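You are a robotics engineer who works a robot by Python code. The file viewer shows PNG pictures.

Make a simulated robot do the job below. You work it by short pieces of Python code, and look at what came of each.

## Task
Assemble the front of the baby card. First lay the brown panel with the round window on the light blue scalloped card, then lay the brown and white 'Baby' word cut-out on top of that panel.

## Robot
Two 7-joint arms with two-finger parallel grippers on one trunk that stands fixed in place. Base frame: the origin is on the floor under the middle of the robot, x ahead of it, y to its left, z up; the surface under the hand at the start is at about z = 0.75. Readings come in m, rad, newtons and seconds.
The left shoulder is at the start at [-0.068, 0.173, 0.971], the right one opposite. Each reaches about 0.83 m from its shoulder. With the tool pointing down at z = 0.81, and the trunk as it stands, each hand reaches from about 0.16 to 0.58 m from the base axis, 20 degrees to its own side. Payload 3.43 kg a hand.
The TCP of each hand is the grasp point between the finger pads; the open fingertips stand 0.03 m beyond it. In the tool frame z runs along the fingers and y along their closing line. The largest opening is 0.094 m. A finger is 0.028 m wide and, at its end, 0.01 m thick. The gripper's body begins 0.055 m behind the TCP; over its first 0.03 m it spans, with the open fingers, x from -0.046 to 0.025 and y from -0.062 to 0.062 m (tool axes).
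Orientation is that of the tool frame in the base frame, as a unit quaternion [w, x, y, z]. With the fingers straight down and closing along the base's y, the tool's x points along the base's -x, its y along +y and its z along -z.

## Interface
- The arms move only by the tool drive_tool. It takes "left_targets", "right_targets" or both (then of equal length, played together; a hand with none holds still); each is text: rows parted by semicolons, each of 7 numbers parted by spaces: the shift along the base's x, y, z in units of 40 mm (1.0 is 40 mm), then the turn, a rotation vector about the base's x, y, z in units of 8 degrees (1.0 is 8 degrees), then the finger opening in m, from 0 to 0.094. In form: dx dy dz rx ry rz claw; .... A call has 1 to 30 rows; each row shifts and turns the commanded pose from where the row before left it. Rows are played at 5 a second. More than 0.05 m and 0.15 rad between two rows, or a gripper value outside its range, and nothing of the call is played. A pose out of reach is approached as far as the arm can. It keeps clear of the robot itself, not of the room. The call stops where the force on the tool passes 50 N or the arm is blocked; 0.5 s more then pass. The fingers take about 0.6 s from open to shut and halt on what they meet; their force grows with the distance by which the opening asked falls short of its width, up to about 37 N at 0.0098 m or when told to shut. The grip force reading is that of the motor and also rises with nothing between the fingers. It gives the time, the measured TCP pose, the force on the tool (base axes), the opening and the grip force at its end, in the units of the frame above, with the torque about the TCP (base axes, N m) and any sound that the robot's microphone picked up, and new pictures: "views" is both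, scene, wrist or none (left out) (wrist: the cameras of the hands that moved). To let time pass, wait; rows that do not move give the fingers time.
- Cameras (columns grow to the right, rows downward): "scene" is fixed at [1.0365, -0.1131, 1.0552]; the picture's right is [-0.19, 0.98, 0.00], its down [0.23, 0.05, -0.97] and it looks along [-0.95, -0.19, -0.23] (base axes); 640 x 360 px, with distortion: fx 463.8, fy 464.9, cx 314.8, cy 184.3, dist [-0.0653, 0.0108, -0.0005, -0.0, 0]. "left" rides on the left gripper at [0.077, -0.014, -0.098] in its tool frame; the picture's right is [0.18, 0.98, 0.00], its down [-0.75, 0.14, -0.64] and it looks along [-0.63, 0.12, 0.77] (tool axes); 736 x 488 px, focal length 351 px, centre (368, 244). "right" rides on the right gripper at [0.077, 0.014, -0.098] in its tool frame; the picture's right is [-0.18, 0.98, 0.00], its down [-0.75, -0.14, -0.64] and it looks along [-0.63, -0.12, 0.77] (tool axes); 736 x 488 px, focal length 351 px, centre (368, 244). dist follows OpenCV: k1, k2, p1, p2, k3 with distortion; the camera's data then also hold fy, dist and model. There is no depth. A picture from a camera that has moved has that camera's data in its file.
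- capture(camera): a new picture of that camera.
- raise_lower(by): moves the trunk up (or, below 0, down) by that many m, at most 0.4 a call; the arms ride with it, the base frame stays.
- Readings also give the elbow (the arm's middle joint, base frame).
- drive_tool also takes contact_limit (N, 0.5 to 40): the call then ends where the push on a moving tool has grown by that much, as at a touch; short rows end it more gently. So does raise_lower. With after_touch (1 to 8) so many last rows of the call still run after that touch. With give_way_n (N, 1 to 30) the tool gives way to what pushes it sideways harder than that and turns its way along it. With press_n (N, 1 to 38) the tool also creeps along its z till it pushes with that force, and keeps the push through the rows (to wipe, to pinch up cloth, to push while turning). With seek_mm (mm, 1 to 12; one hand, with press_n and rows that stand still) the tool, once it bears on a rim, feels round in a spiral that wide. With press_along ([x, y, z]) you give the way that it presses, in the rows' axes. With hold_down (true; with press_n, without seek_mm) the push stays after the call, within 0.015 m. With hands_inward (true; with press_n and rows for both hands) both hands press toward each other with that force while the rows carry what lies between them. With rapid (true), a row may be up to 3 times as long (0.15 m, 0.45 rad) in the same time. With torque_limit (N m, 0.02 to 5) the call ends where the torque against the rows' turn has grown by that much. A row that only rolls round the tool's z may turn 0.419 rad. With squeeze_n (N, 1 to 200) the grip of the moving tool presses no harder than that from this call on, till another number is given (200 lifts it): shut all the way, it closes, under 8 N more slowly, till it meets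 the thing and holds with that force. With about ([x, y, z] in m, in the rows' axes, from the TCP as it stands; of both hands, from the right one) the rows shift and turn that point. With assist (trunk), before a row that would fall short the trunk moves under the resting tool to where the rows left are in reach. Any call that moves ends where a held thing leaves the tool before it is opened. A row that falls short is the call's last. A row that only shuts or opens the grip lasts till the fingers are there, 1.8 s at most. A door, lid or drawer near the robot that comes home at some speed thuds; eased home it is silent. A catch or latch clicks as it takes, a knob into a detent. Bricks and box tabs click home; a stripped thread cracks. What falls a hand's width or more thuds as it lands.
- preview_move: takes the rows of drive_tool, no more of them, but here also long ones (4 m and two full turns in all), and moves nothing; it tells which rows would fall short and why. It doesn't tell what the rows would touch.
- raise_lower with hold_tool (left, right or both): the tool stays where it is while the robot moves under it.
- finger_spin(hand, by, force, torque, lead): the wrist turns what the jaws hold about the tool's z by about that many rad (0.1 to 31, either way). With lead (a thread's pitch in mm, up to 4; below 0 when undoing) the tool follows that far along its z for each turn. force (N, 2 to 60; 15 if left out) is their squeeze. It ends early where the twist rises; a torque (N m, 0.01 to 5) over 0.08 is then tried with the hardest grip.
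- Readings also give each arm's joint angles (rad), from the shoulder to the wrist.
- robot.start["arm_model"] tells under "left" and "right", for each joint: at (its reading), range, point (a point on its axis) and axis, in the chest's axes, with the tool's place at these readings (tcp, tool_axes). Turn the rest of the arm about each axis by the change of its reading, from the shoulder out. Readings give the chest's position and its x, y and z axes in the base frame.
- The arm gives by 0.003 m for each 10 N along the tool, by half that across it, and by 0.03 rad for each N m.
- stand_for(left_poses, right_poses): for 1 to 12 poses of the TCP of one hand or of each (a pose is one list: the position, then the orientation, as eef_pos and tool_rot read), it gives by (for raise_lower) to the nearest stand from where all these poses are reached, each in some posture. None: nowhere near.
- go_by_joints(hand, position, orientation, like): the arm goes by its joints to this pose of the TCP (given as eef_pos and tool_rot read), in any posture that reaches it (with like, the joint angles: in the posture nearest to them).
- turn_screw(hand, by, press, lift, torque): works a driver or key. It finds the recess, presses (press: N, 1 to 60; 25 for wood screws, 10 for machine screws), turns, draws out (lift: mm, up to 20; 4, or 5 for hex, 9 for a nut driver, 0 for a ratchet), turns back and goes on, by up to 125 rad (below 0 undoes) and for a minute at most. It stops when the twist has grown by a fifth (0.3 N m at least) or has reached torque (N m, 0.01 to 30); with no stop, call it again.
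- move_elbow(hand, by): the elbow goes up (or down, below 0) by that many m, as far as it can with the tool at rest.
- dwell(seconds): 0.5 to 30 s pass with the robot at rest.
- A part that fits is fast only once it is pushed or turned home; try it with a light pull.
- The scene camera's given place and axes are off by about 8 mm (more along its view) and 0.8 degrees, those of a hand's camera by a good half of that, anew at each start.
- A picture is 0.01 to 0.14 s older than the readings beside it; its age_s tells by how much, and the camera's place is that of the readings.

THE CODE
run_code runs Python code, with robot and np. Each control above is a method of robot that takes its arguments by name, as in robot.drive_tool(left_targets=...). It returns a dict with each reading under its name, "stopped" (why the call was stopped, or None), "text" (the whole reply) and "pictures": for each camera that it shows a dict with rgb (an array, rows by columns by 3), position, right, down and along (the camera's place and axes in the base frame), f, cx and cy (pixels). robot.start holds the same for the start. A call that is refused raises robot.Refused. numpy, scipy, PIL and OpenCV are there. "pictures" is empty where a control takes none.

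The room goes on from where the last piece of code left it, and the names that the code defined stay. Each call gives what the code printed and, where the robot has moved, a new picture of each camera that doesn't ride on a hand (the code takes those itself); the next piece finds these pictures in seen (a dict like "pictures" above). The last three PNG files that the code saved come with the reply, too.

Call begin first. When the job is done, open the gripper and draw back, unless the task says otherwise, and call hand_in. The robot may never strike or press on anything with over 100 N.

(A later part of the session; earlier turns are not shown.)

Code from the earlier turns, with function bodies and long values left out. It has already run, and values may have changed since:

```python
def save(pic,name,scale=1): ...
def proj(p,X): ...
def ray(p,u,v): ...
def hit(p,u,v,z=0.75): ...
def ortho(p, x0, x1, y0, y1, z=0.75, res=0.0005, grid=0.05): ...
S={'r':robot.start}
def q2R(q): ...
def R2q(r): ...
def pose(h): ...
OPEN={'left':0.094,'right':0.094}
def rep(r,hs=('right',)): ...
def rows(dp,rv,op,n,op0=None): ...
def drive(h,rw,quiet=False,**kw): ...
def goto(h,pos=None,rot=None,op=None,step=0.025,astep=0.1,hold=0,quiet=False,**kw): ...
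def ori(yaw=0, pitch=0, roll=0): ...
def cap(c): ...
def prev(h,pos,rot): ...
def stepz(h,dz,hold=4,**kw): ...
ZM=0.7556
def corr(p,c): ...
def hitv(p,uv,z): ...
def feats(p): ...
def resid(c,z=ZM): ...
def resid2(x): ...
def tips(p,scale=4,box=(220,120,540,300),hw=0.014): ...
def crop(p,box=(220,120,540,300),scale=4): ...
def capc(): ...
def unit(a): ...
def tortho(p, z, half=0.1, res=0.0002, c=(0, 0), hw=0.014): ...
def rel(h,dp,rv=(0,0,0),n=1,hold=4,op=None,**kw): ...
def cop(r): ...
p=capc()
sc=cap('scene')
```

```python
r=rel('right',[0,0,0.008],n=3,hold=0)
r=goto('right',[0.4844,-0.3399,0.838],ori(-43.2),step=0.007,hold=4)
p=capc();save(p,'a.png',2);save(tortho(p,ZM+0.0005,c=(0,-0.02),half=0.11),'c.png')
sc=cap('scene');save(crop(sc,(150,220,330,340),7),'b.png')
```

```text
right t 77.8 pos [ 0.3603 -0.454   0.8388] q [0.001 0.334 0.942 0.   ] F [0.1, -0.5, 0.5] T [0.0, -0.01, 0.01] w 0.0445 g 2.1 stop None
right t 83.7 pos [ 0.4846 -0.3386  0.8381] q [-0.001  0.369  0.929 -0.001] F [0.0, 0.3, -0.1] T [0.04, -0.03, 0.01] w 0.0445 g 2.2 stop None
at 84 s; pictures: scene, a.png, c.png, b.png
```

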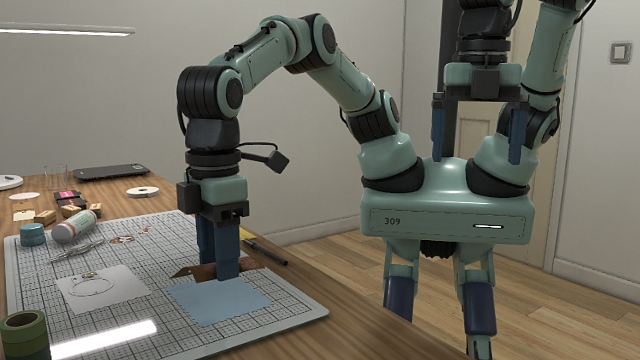

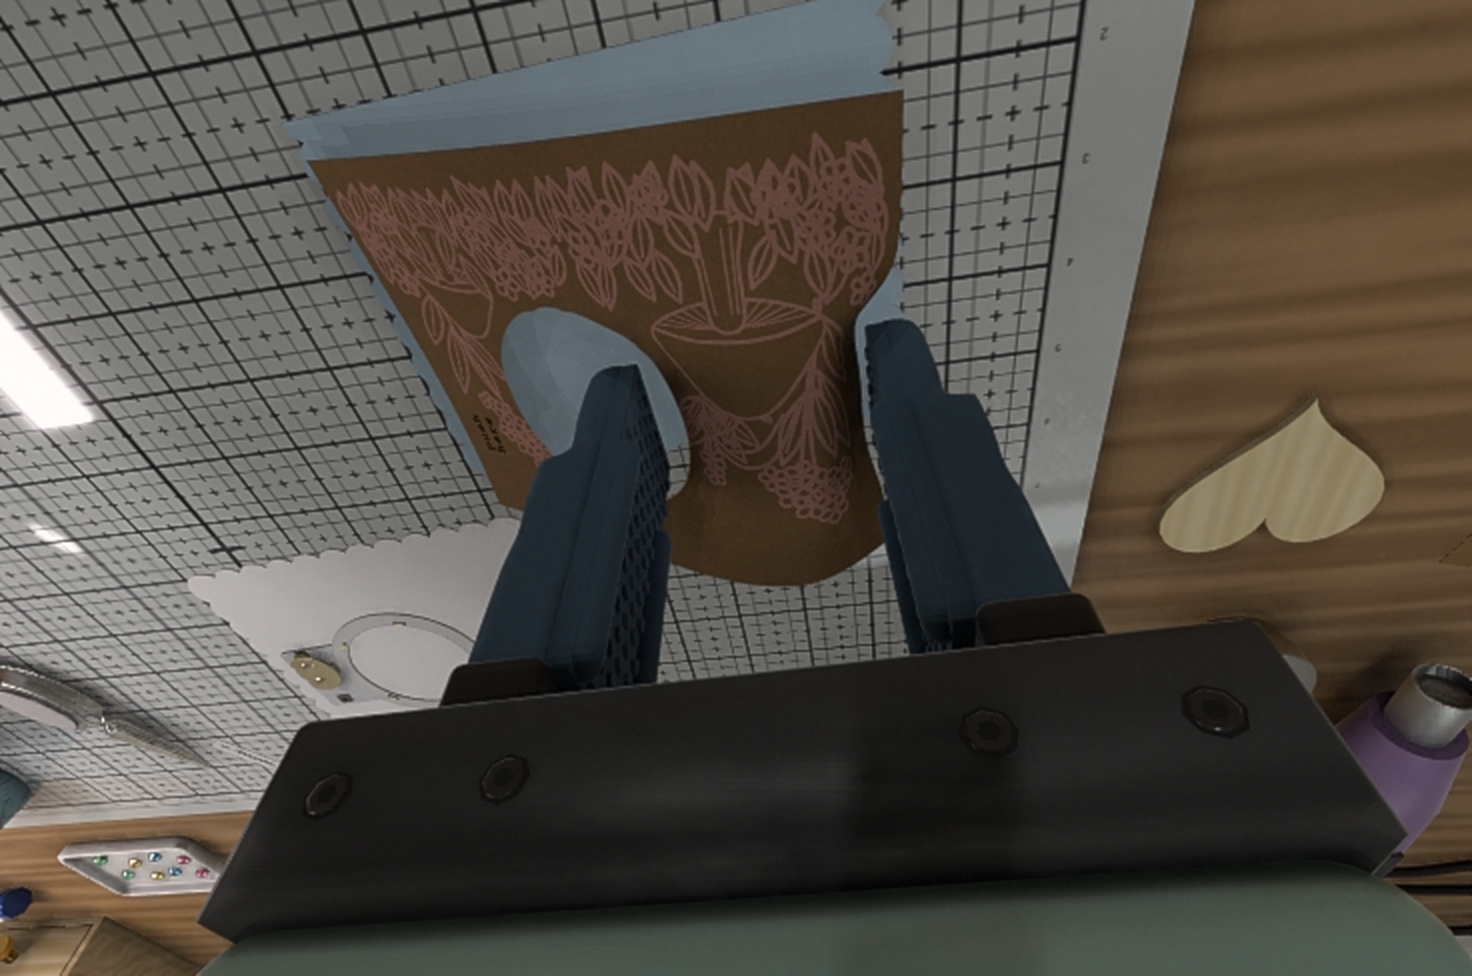

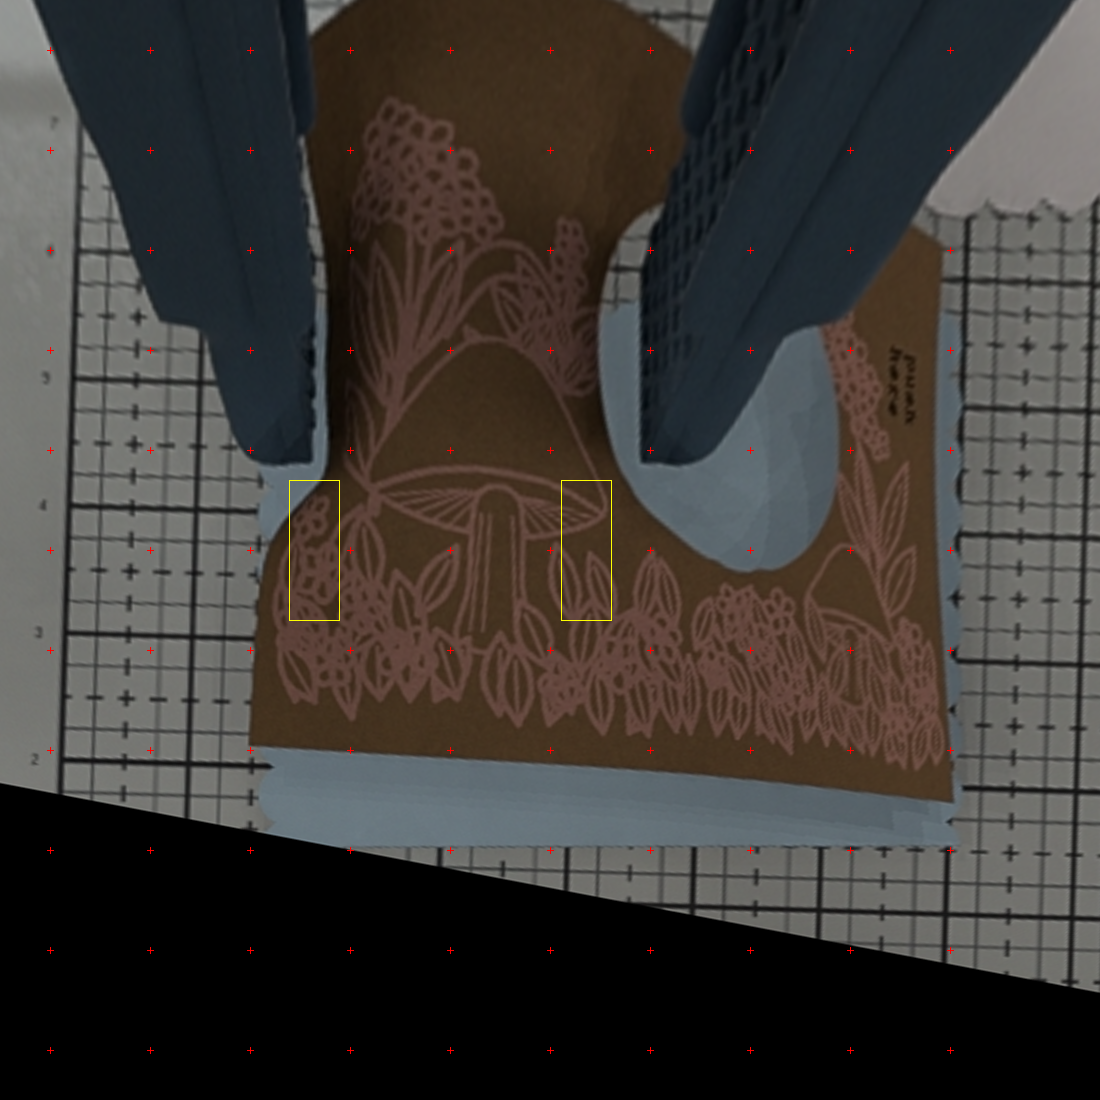

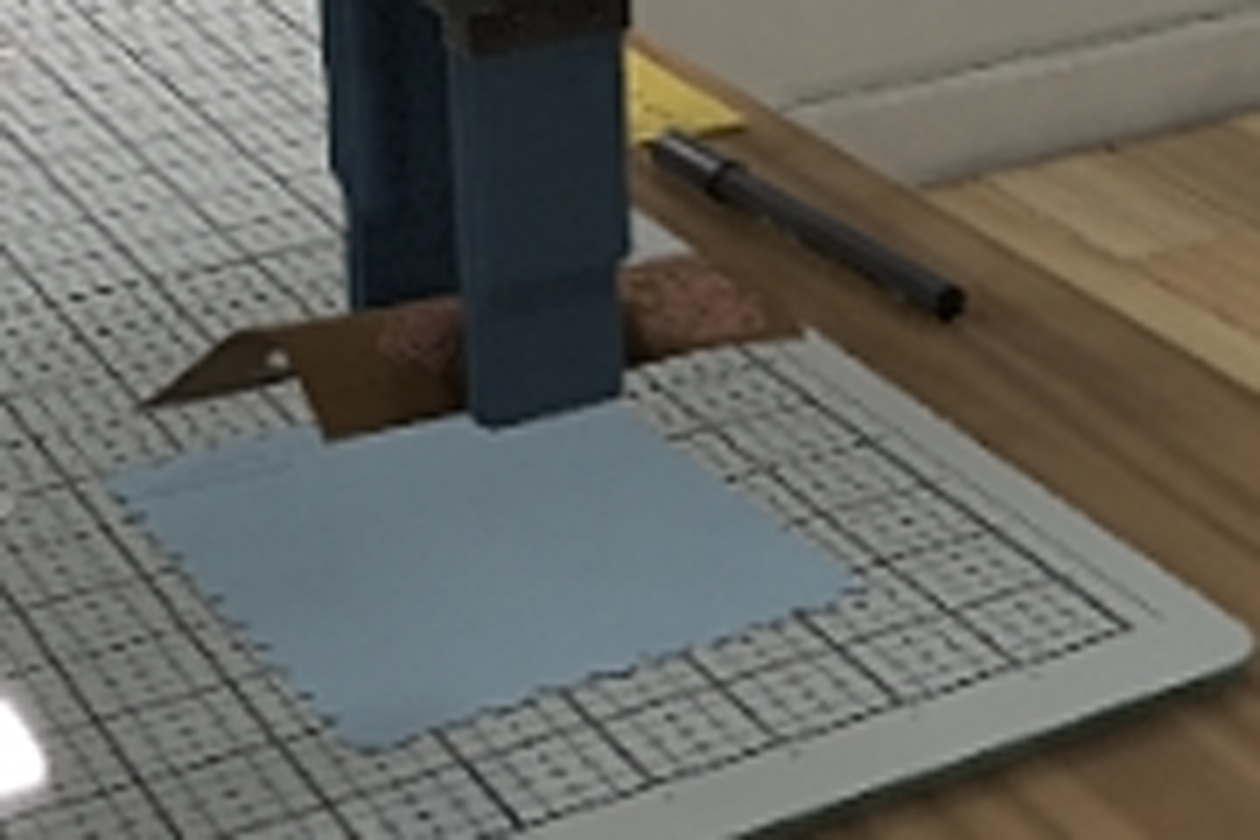

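```python
f=unit(-43.2);nl=unit(46.8)
d=f*0.001
r=rel('right',[d[0],d[1],-0.022],n=10,hold=0)
r=rel('right',[0,0,-0.02],n=14,hold=4)
p=capc();save(p,'a.png',2);save(tortho(p,ZM+0.001,c=(0,-0.02),half=0.11),'c.png')
sc=cap('scene');save(crop(sc,(150,220,330,340),7),'b.png')
```

```text
right t 86.1 pos [ 0.4865 -0.3412  0.8163] q [-0.001  0.369  0.929 -0.001] F [-0.3, -0.1, -0.8] T [0.03, 0.03, 0.01] w 0.0445 g 2.8 stop None
right t 89.7 pos [ 0.4862 -0.3407  0.7971] q [-0.001  0.369  0.929 -0.001] F [-0.4, -0.4, 0.2] T [-0.02, 0.04, 0.03] w 0.0445 g 2.5 stop None
at 90 s; pictures: scene, a.png, c.png, b.png
```

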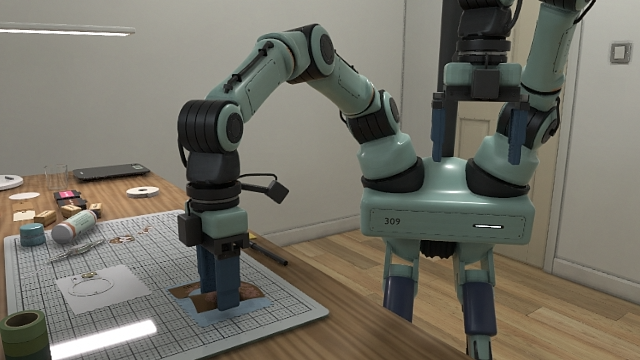

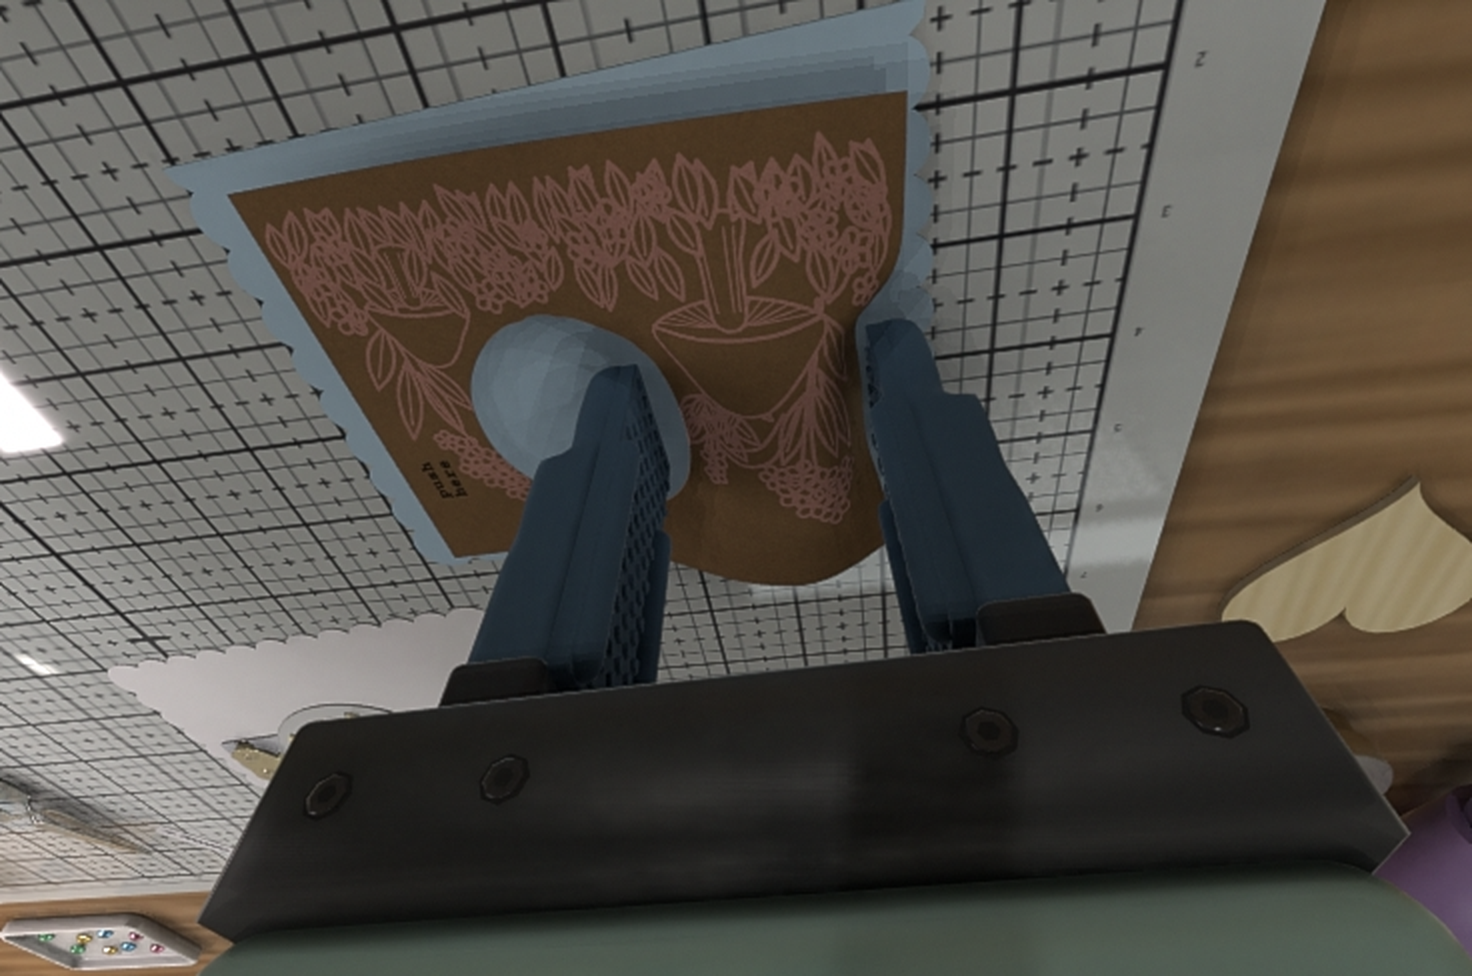

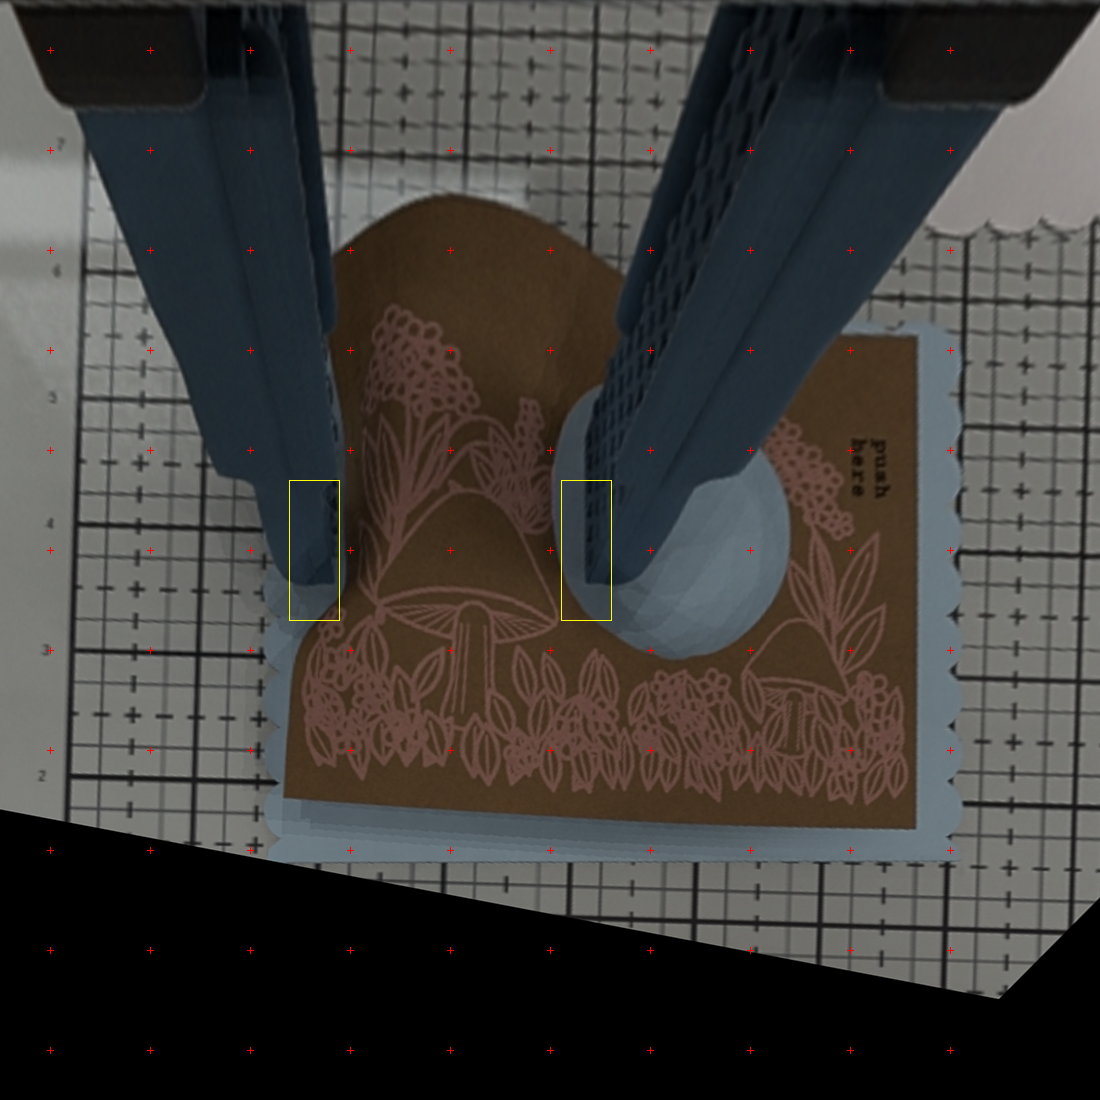

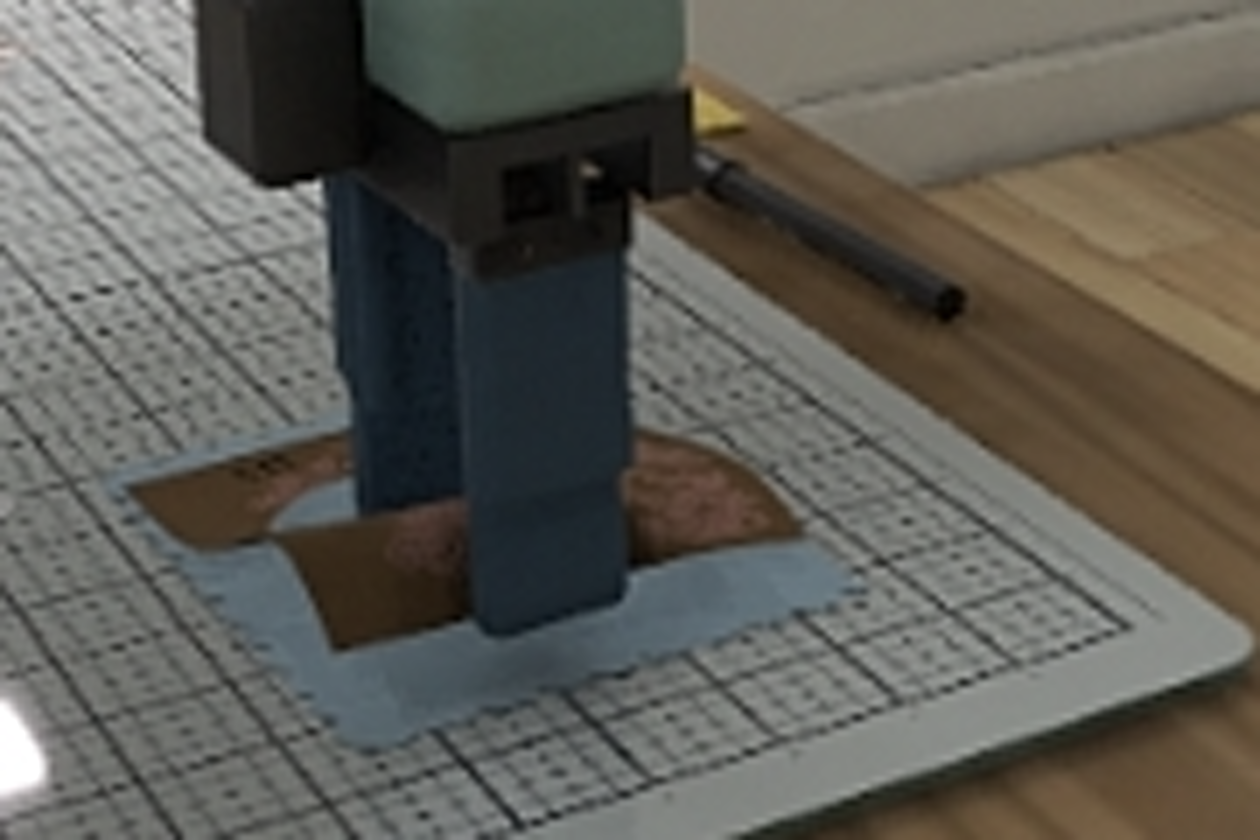

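```python
d=-f*0.0017-nl*0.001
r=rel('right',[d[0],d[1],-0.0078],n=8,hold=4)
p=capc();save(tortho(p,ZM+0.001,c=(0,-0.02),half=0.11),'c.png')
sc=cap('scene');save(crop(sc,(150,220,330,340),7),'b.png')
```

```text
right t 92.2 pos [ 0.4856 -0.3396  0.7883] q [-0.001  0.369  0.929 -0.001] F [-0.2, 0.2, -0.1] T [-0.02, 0.0, -0.01] w 0.0446 g 3.1 stop None
at 92 s; pictures: scene, c.png, b.png
```

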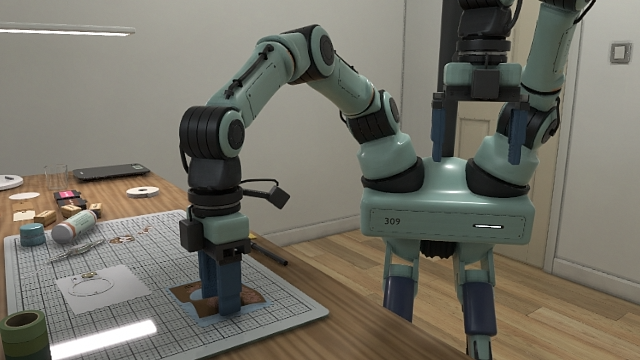

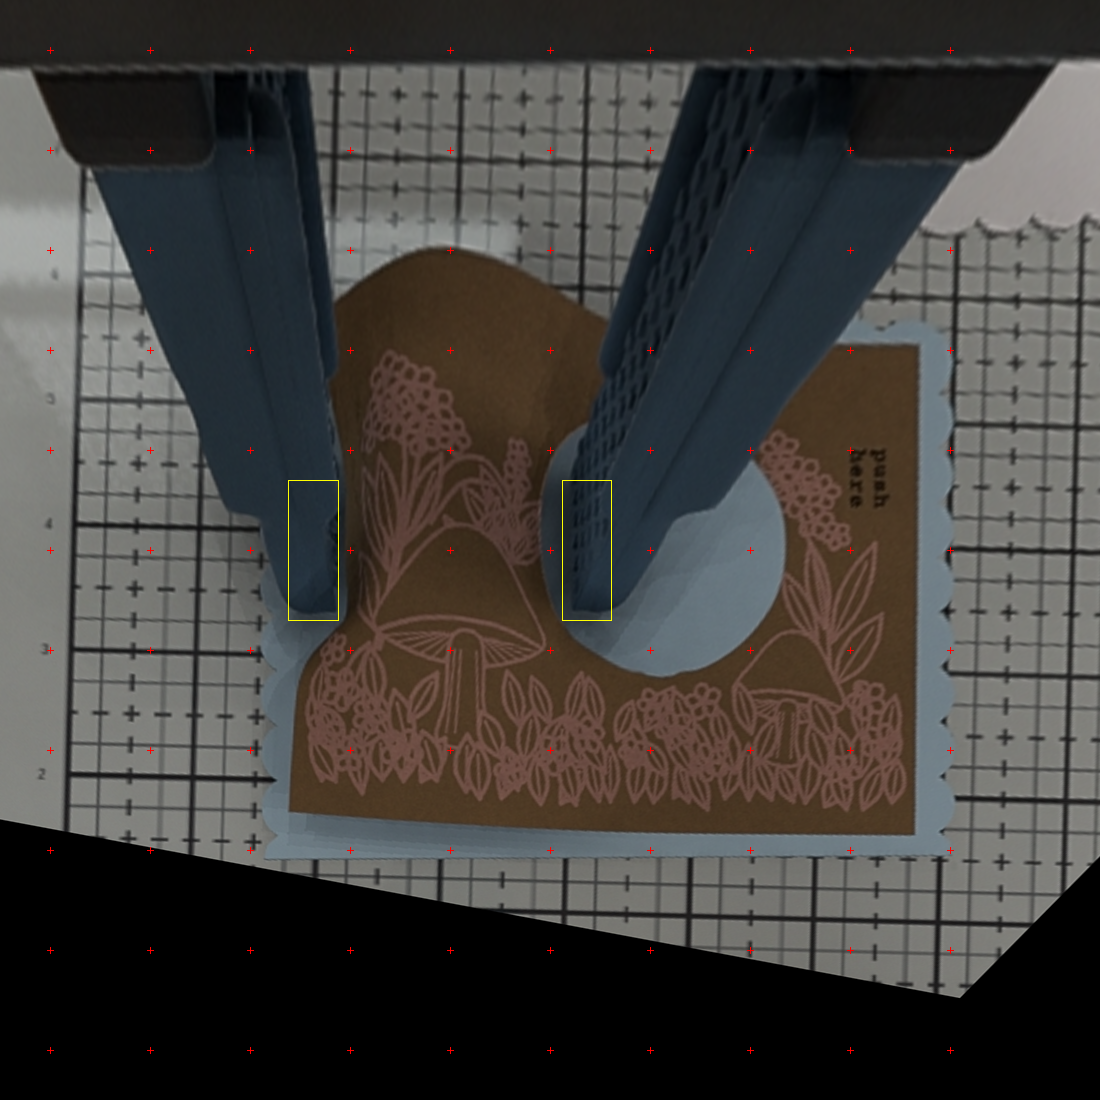

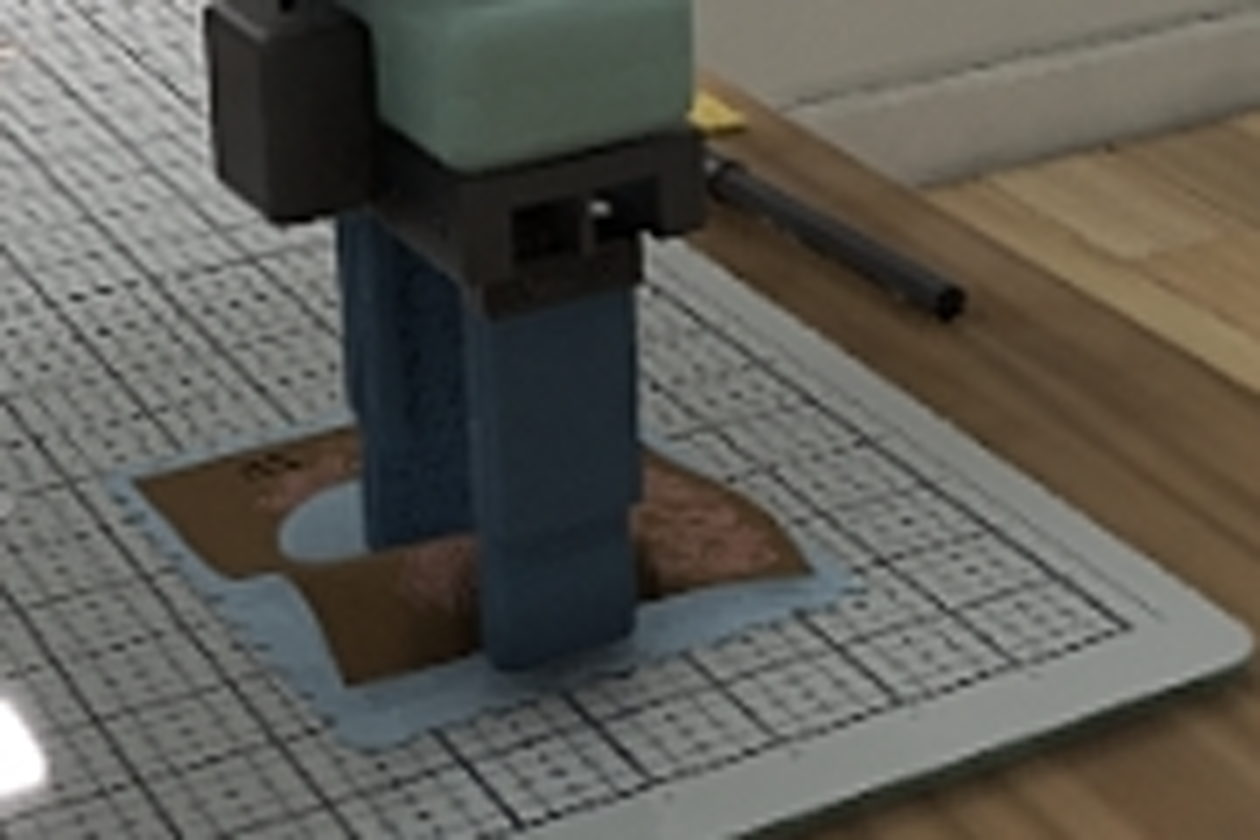

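```python
r=rel('right',[0,0,-0.0007],n=1,hold=3)
d=nl*0.0045
rw=rows([d[0],d[1],0],[0,0,0],0.056,3,op0=0.044)
rw+=rows([0,0,0],[0,0,0],0.056,4);OPEN['right']=0.056
r=drive('right',rw)
p=capc();save(tortho(p,ZM+0.001,c=(0,-0.02),half=0.11),'c.png')
sc=cap('scene');save(crop(sc,(150,220,330,340),7),'b.png')
```

```text
right t 93.1 pos [ 0.4842 -0.3402  0.7871] q [-0.001  0.369  0.929 -0.001] F [0.1, 0.6, 0.3] T [-0.05, 0.0, 0.0] w 0.0446 g 3.0 stop None
right t 94.6 pos [ 0.4877 -0.3379  0.7882] q [0.    0.369 0.93  0.003] F [0.0, -0.2, -0.3] T [-0.03, -0.02, 0.02] w 0.0559 g 0.1 stop None
at 95 s; pictures: scene, c.png, b.png
```

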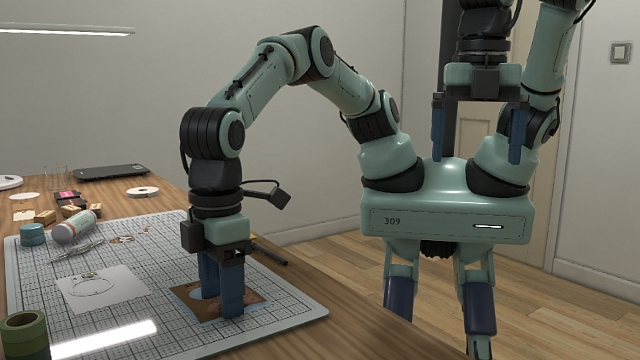

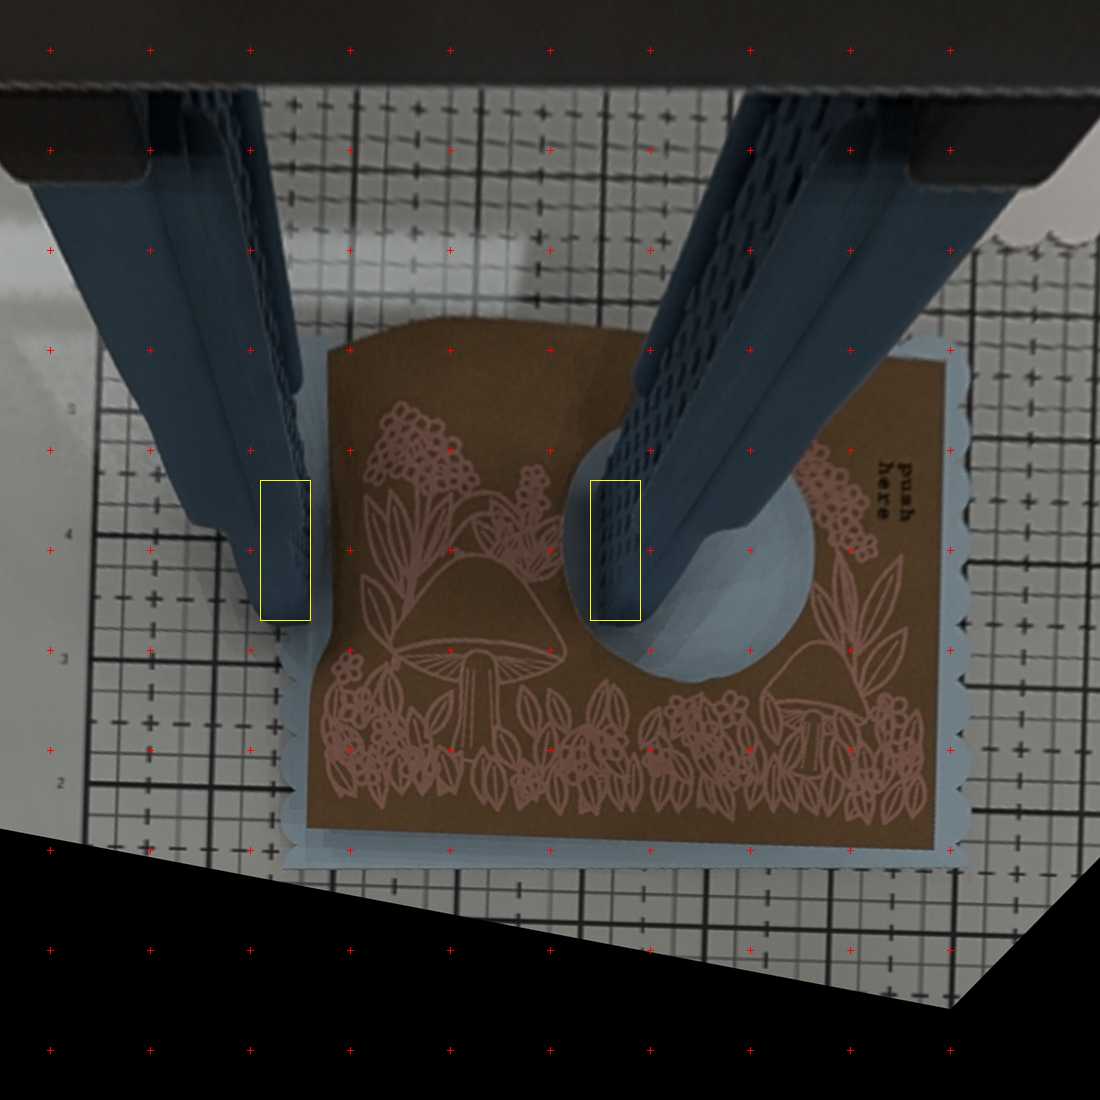

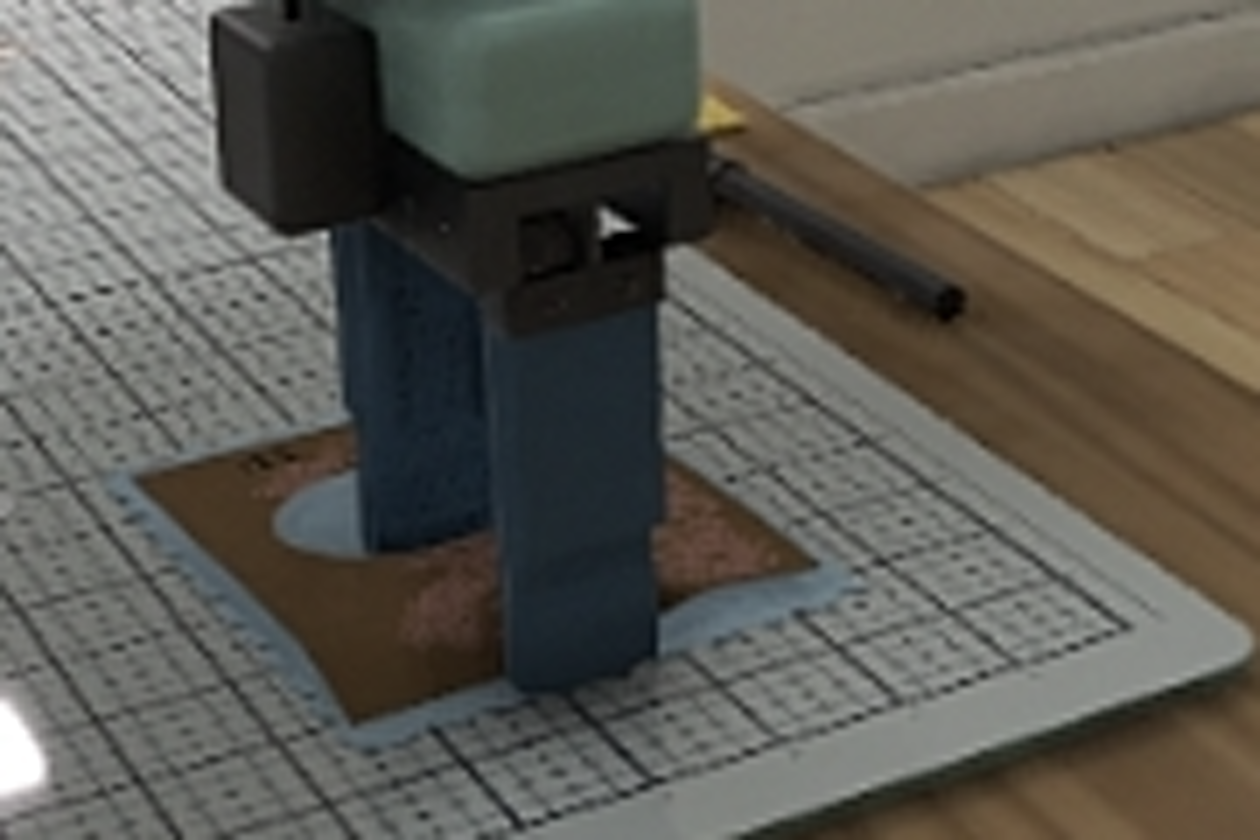

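```python
d=-nl*0.001
r=rel('right',[d[0],d[1],0],n=1,hold=3,op=0.066)
r=rel('right',[0,0,0.03],n=10,hold=4)
p=capc();save(p,'a.png',2);save(tortho(p,ZM+0.001,c=(0,-0.02),half=0.11),'c.png')
sc=cap('scene');save(crop(sc,(150,220,330,340),7),'b.png')
```

```text
right t 95.8 pos [ 0.4857 -0.3385  0.7875] q [0.    0.369 0.93  0.003] F [0.4, -0.2, 0.4] T [0.01, 0.01, 0.02] w 0.066 g 0.1 stop None
right t 98.7 pos [ 0.4861 -0.3379  0.8187] q [0.    0.369 0.93  0.003] F [0.7, -0.7, 0.6] T [0.04, 0.0, 0.0] w 0.066 g 0.1 stop None
at 99 s; pictures: scene, a.png, c.png, b.png
```

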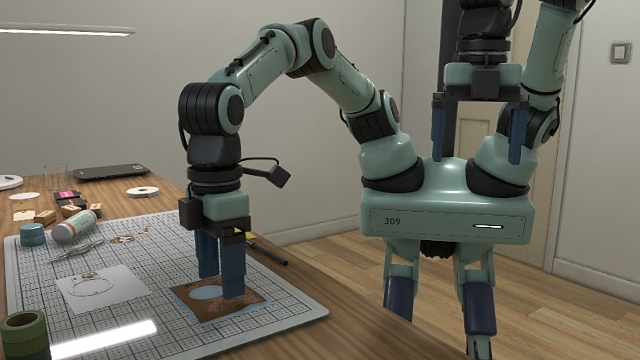

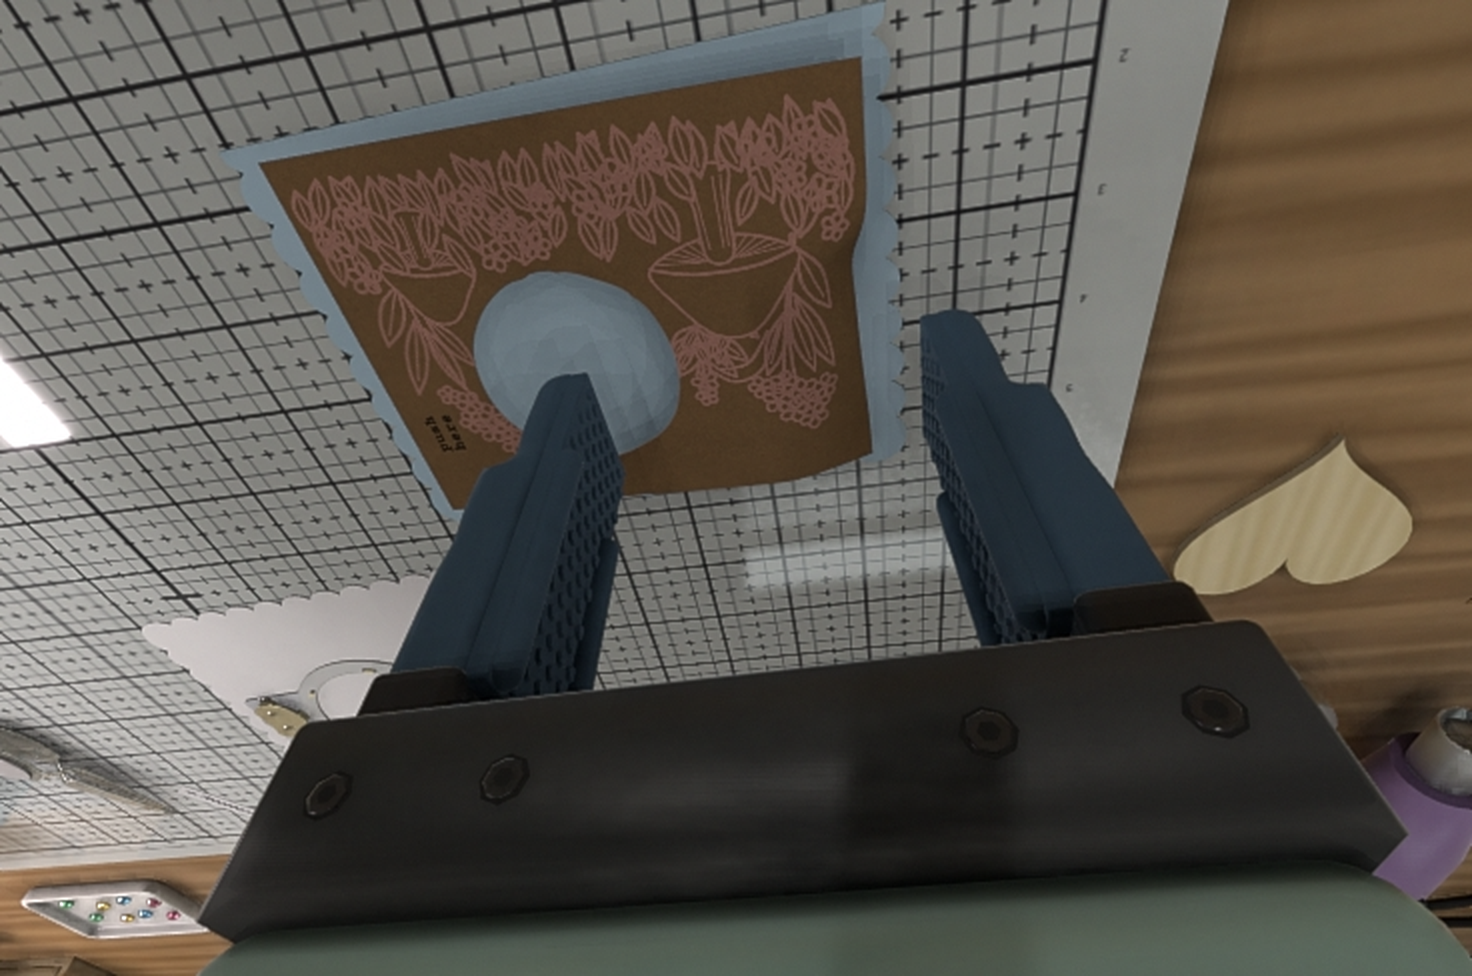

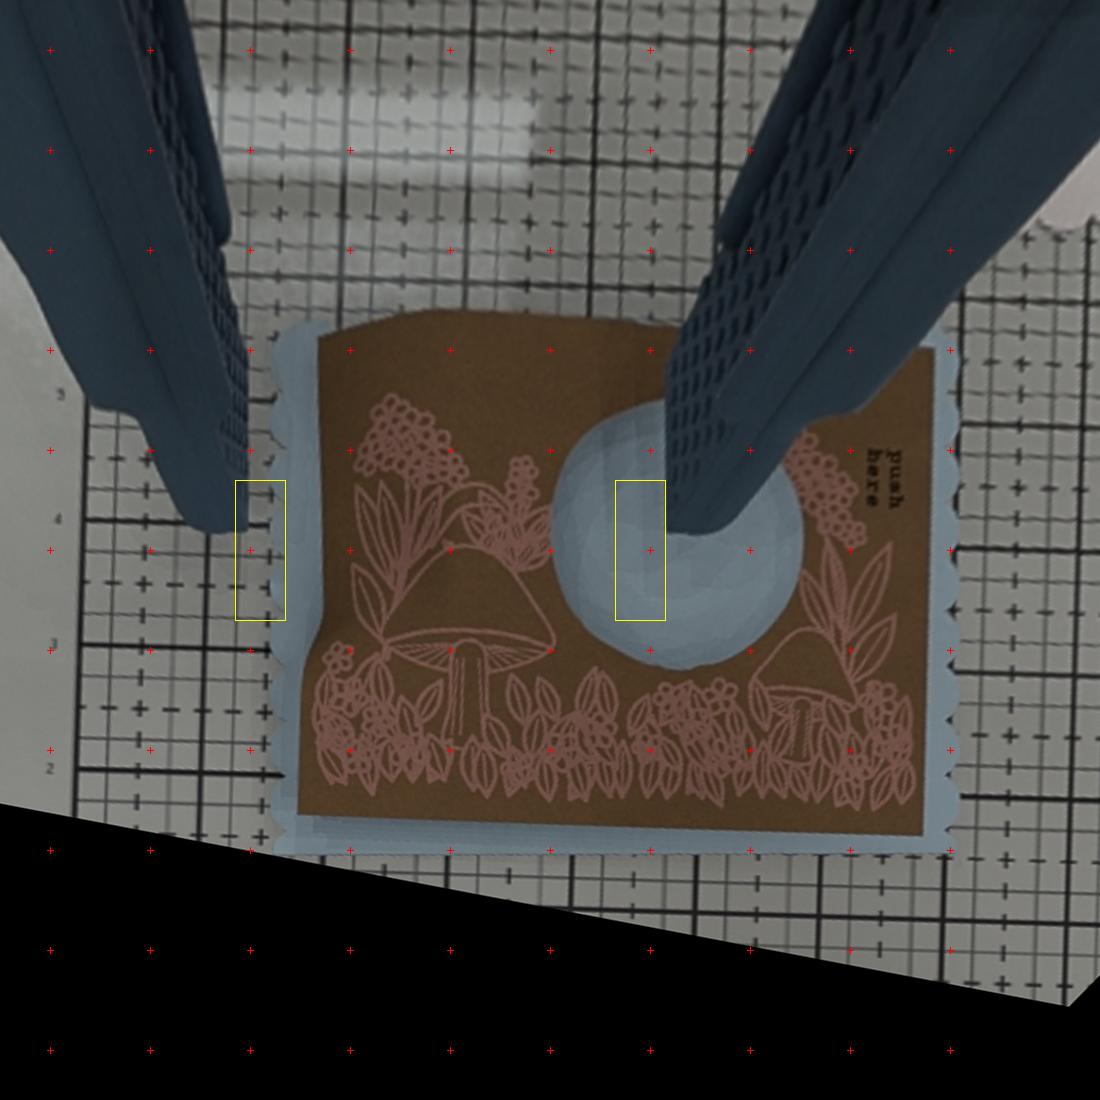

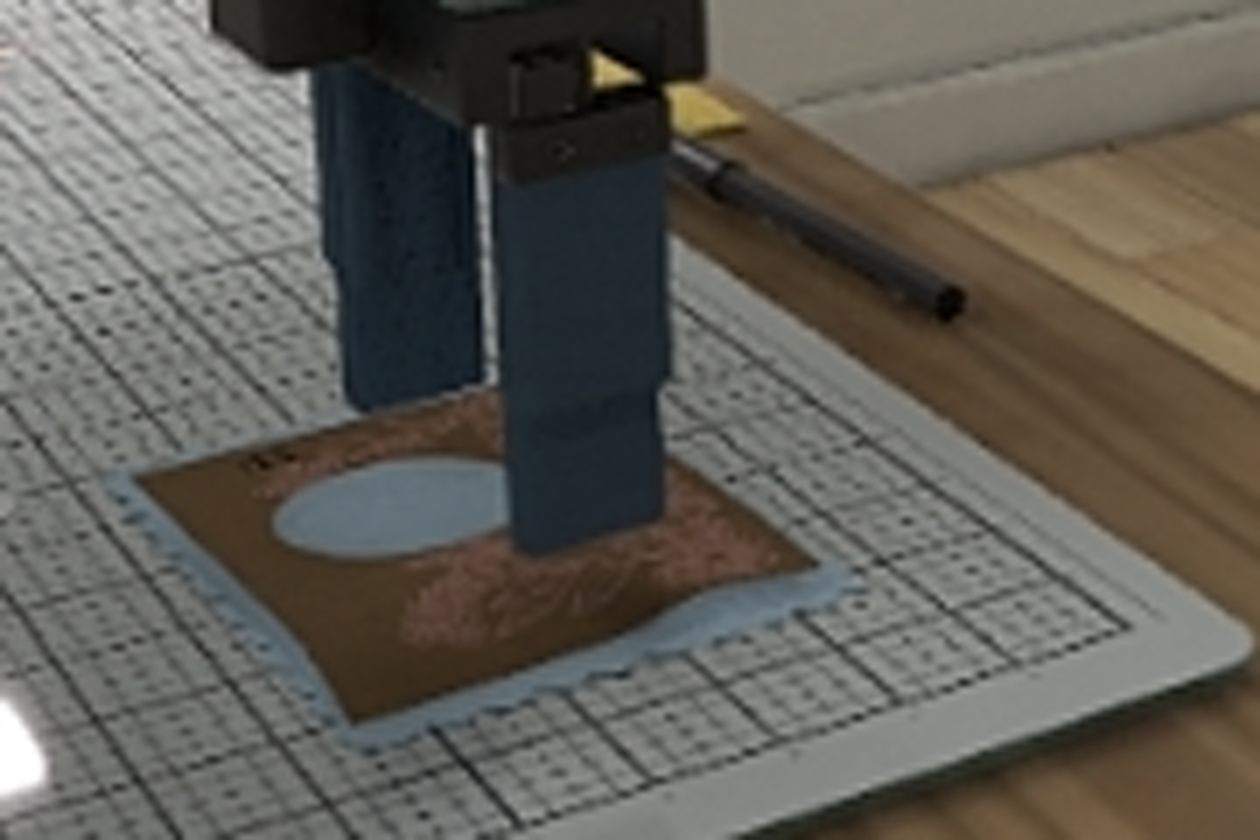

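```python
T0=pose('right')[0].copy()   # reference: this TCP place, view axes f, nl
def at(a,b,z): 
    q=T0[:2]+f*a+nl*b;return [q[0],q[1],z]
def press(a,b,Fn=10,zup=0.80,dwell=1.0,yaw=-43.2,show=None):
    goto('right',at(a,b,zup),ori(yaw),step=0.012,hold=2,quiet=True)
    goto('right',at(a,b,0.7885),ori(yaw),step=0.0015,hold=2,quiet=True)
    r=S['r']
    for i in range(12):
        Fz=r['right_contact_force'][2]
        if Fz>Fn-1.5: break
        r=stepz('right',-min(0.0025,max(0.0007,(Fn-Fz)*0.0003)) if Fz>1.5 else -0.0012,hold=3,quiet=True)
    r=robot.dwell(seconds=dwell);S['r']=r;rep(r)
    if show: save(tortho(capc(),ZM+0.001,c=(0,-0.03),half=0.11),show)
    rel('right',[0,0,0.006],n=4,hold=0,quiet=True)
    rel('right',[0,0,zup-0.7895],n=3,hold=2,quiet=True)
def look(name='c.png',sname='b.png'):
    goto('right',at(0,-0.03,0.835),ori(-43.2),step=0.015,op=0.094,hold=4,quiet=True)
    p=capc();save(tortho(p,ZM+0.001,c=(0,0),half=0.1),name)
    sc=cap('scene');save(crop(sc,(150,250,300,340),8),sname)
    return p
r=rel('right',[0,0,0],op=0.002,hold=4)
press(0.01,0.002,Fn=8,show='a.png')
p=look()
```

```text
right t 103.9 pos [ 0.4862 -0.3382  0.8186] q [0.    0.37  0.929 0.003] F [-0.7, 0.9, 0.4] T [0.01, 0.01, -0.03] w 0.0019 g 0.1 stop None
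right t 111.8 pos [ 0.4964 -0.3424  0.7871] q [0.003 0.371 0.929 0.002] F [0.1, 0.1, 7.7] T [0.0, 0.02, -0.02] w 0.002 g 0.1 stop None
at 116 s; pictures: scene, a.png, c.png, b.png
```

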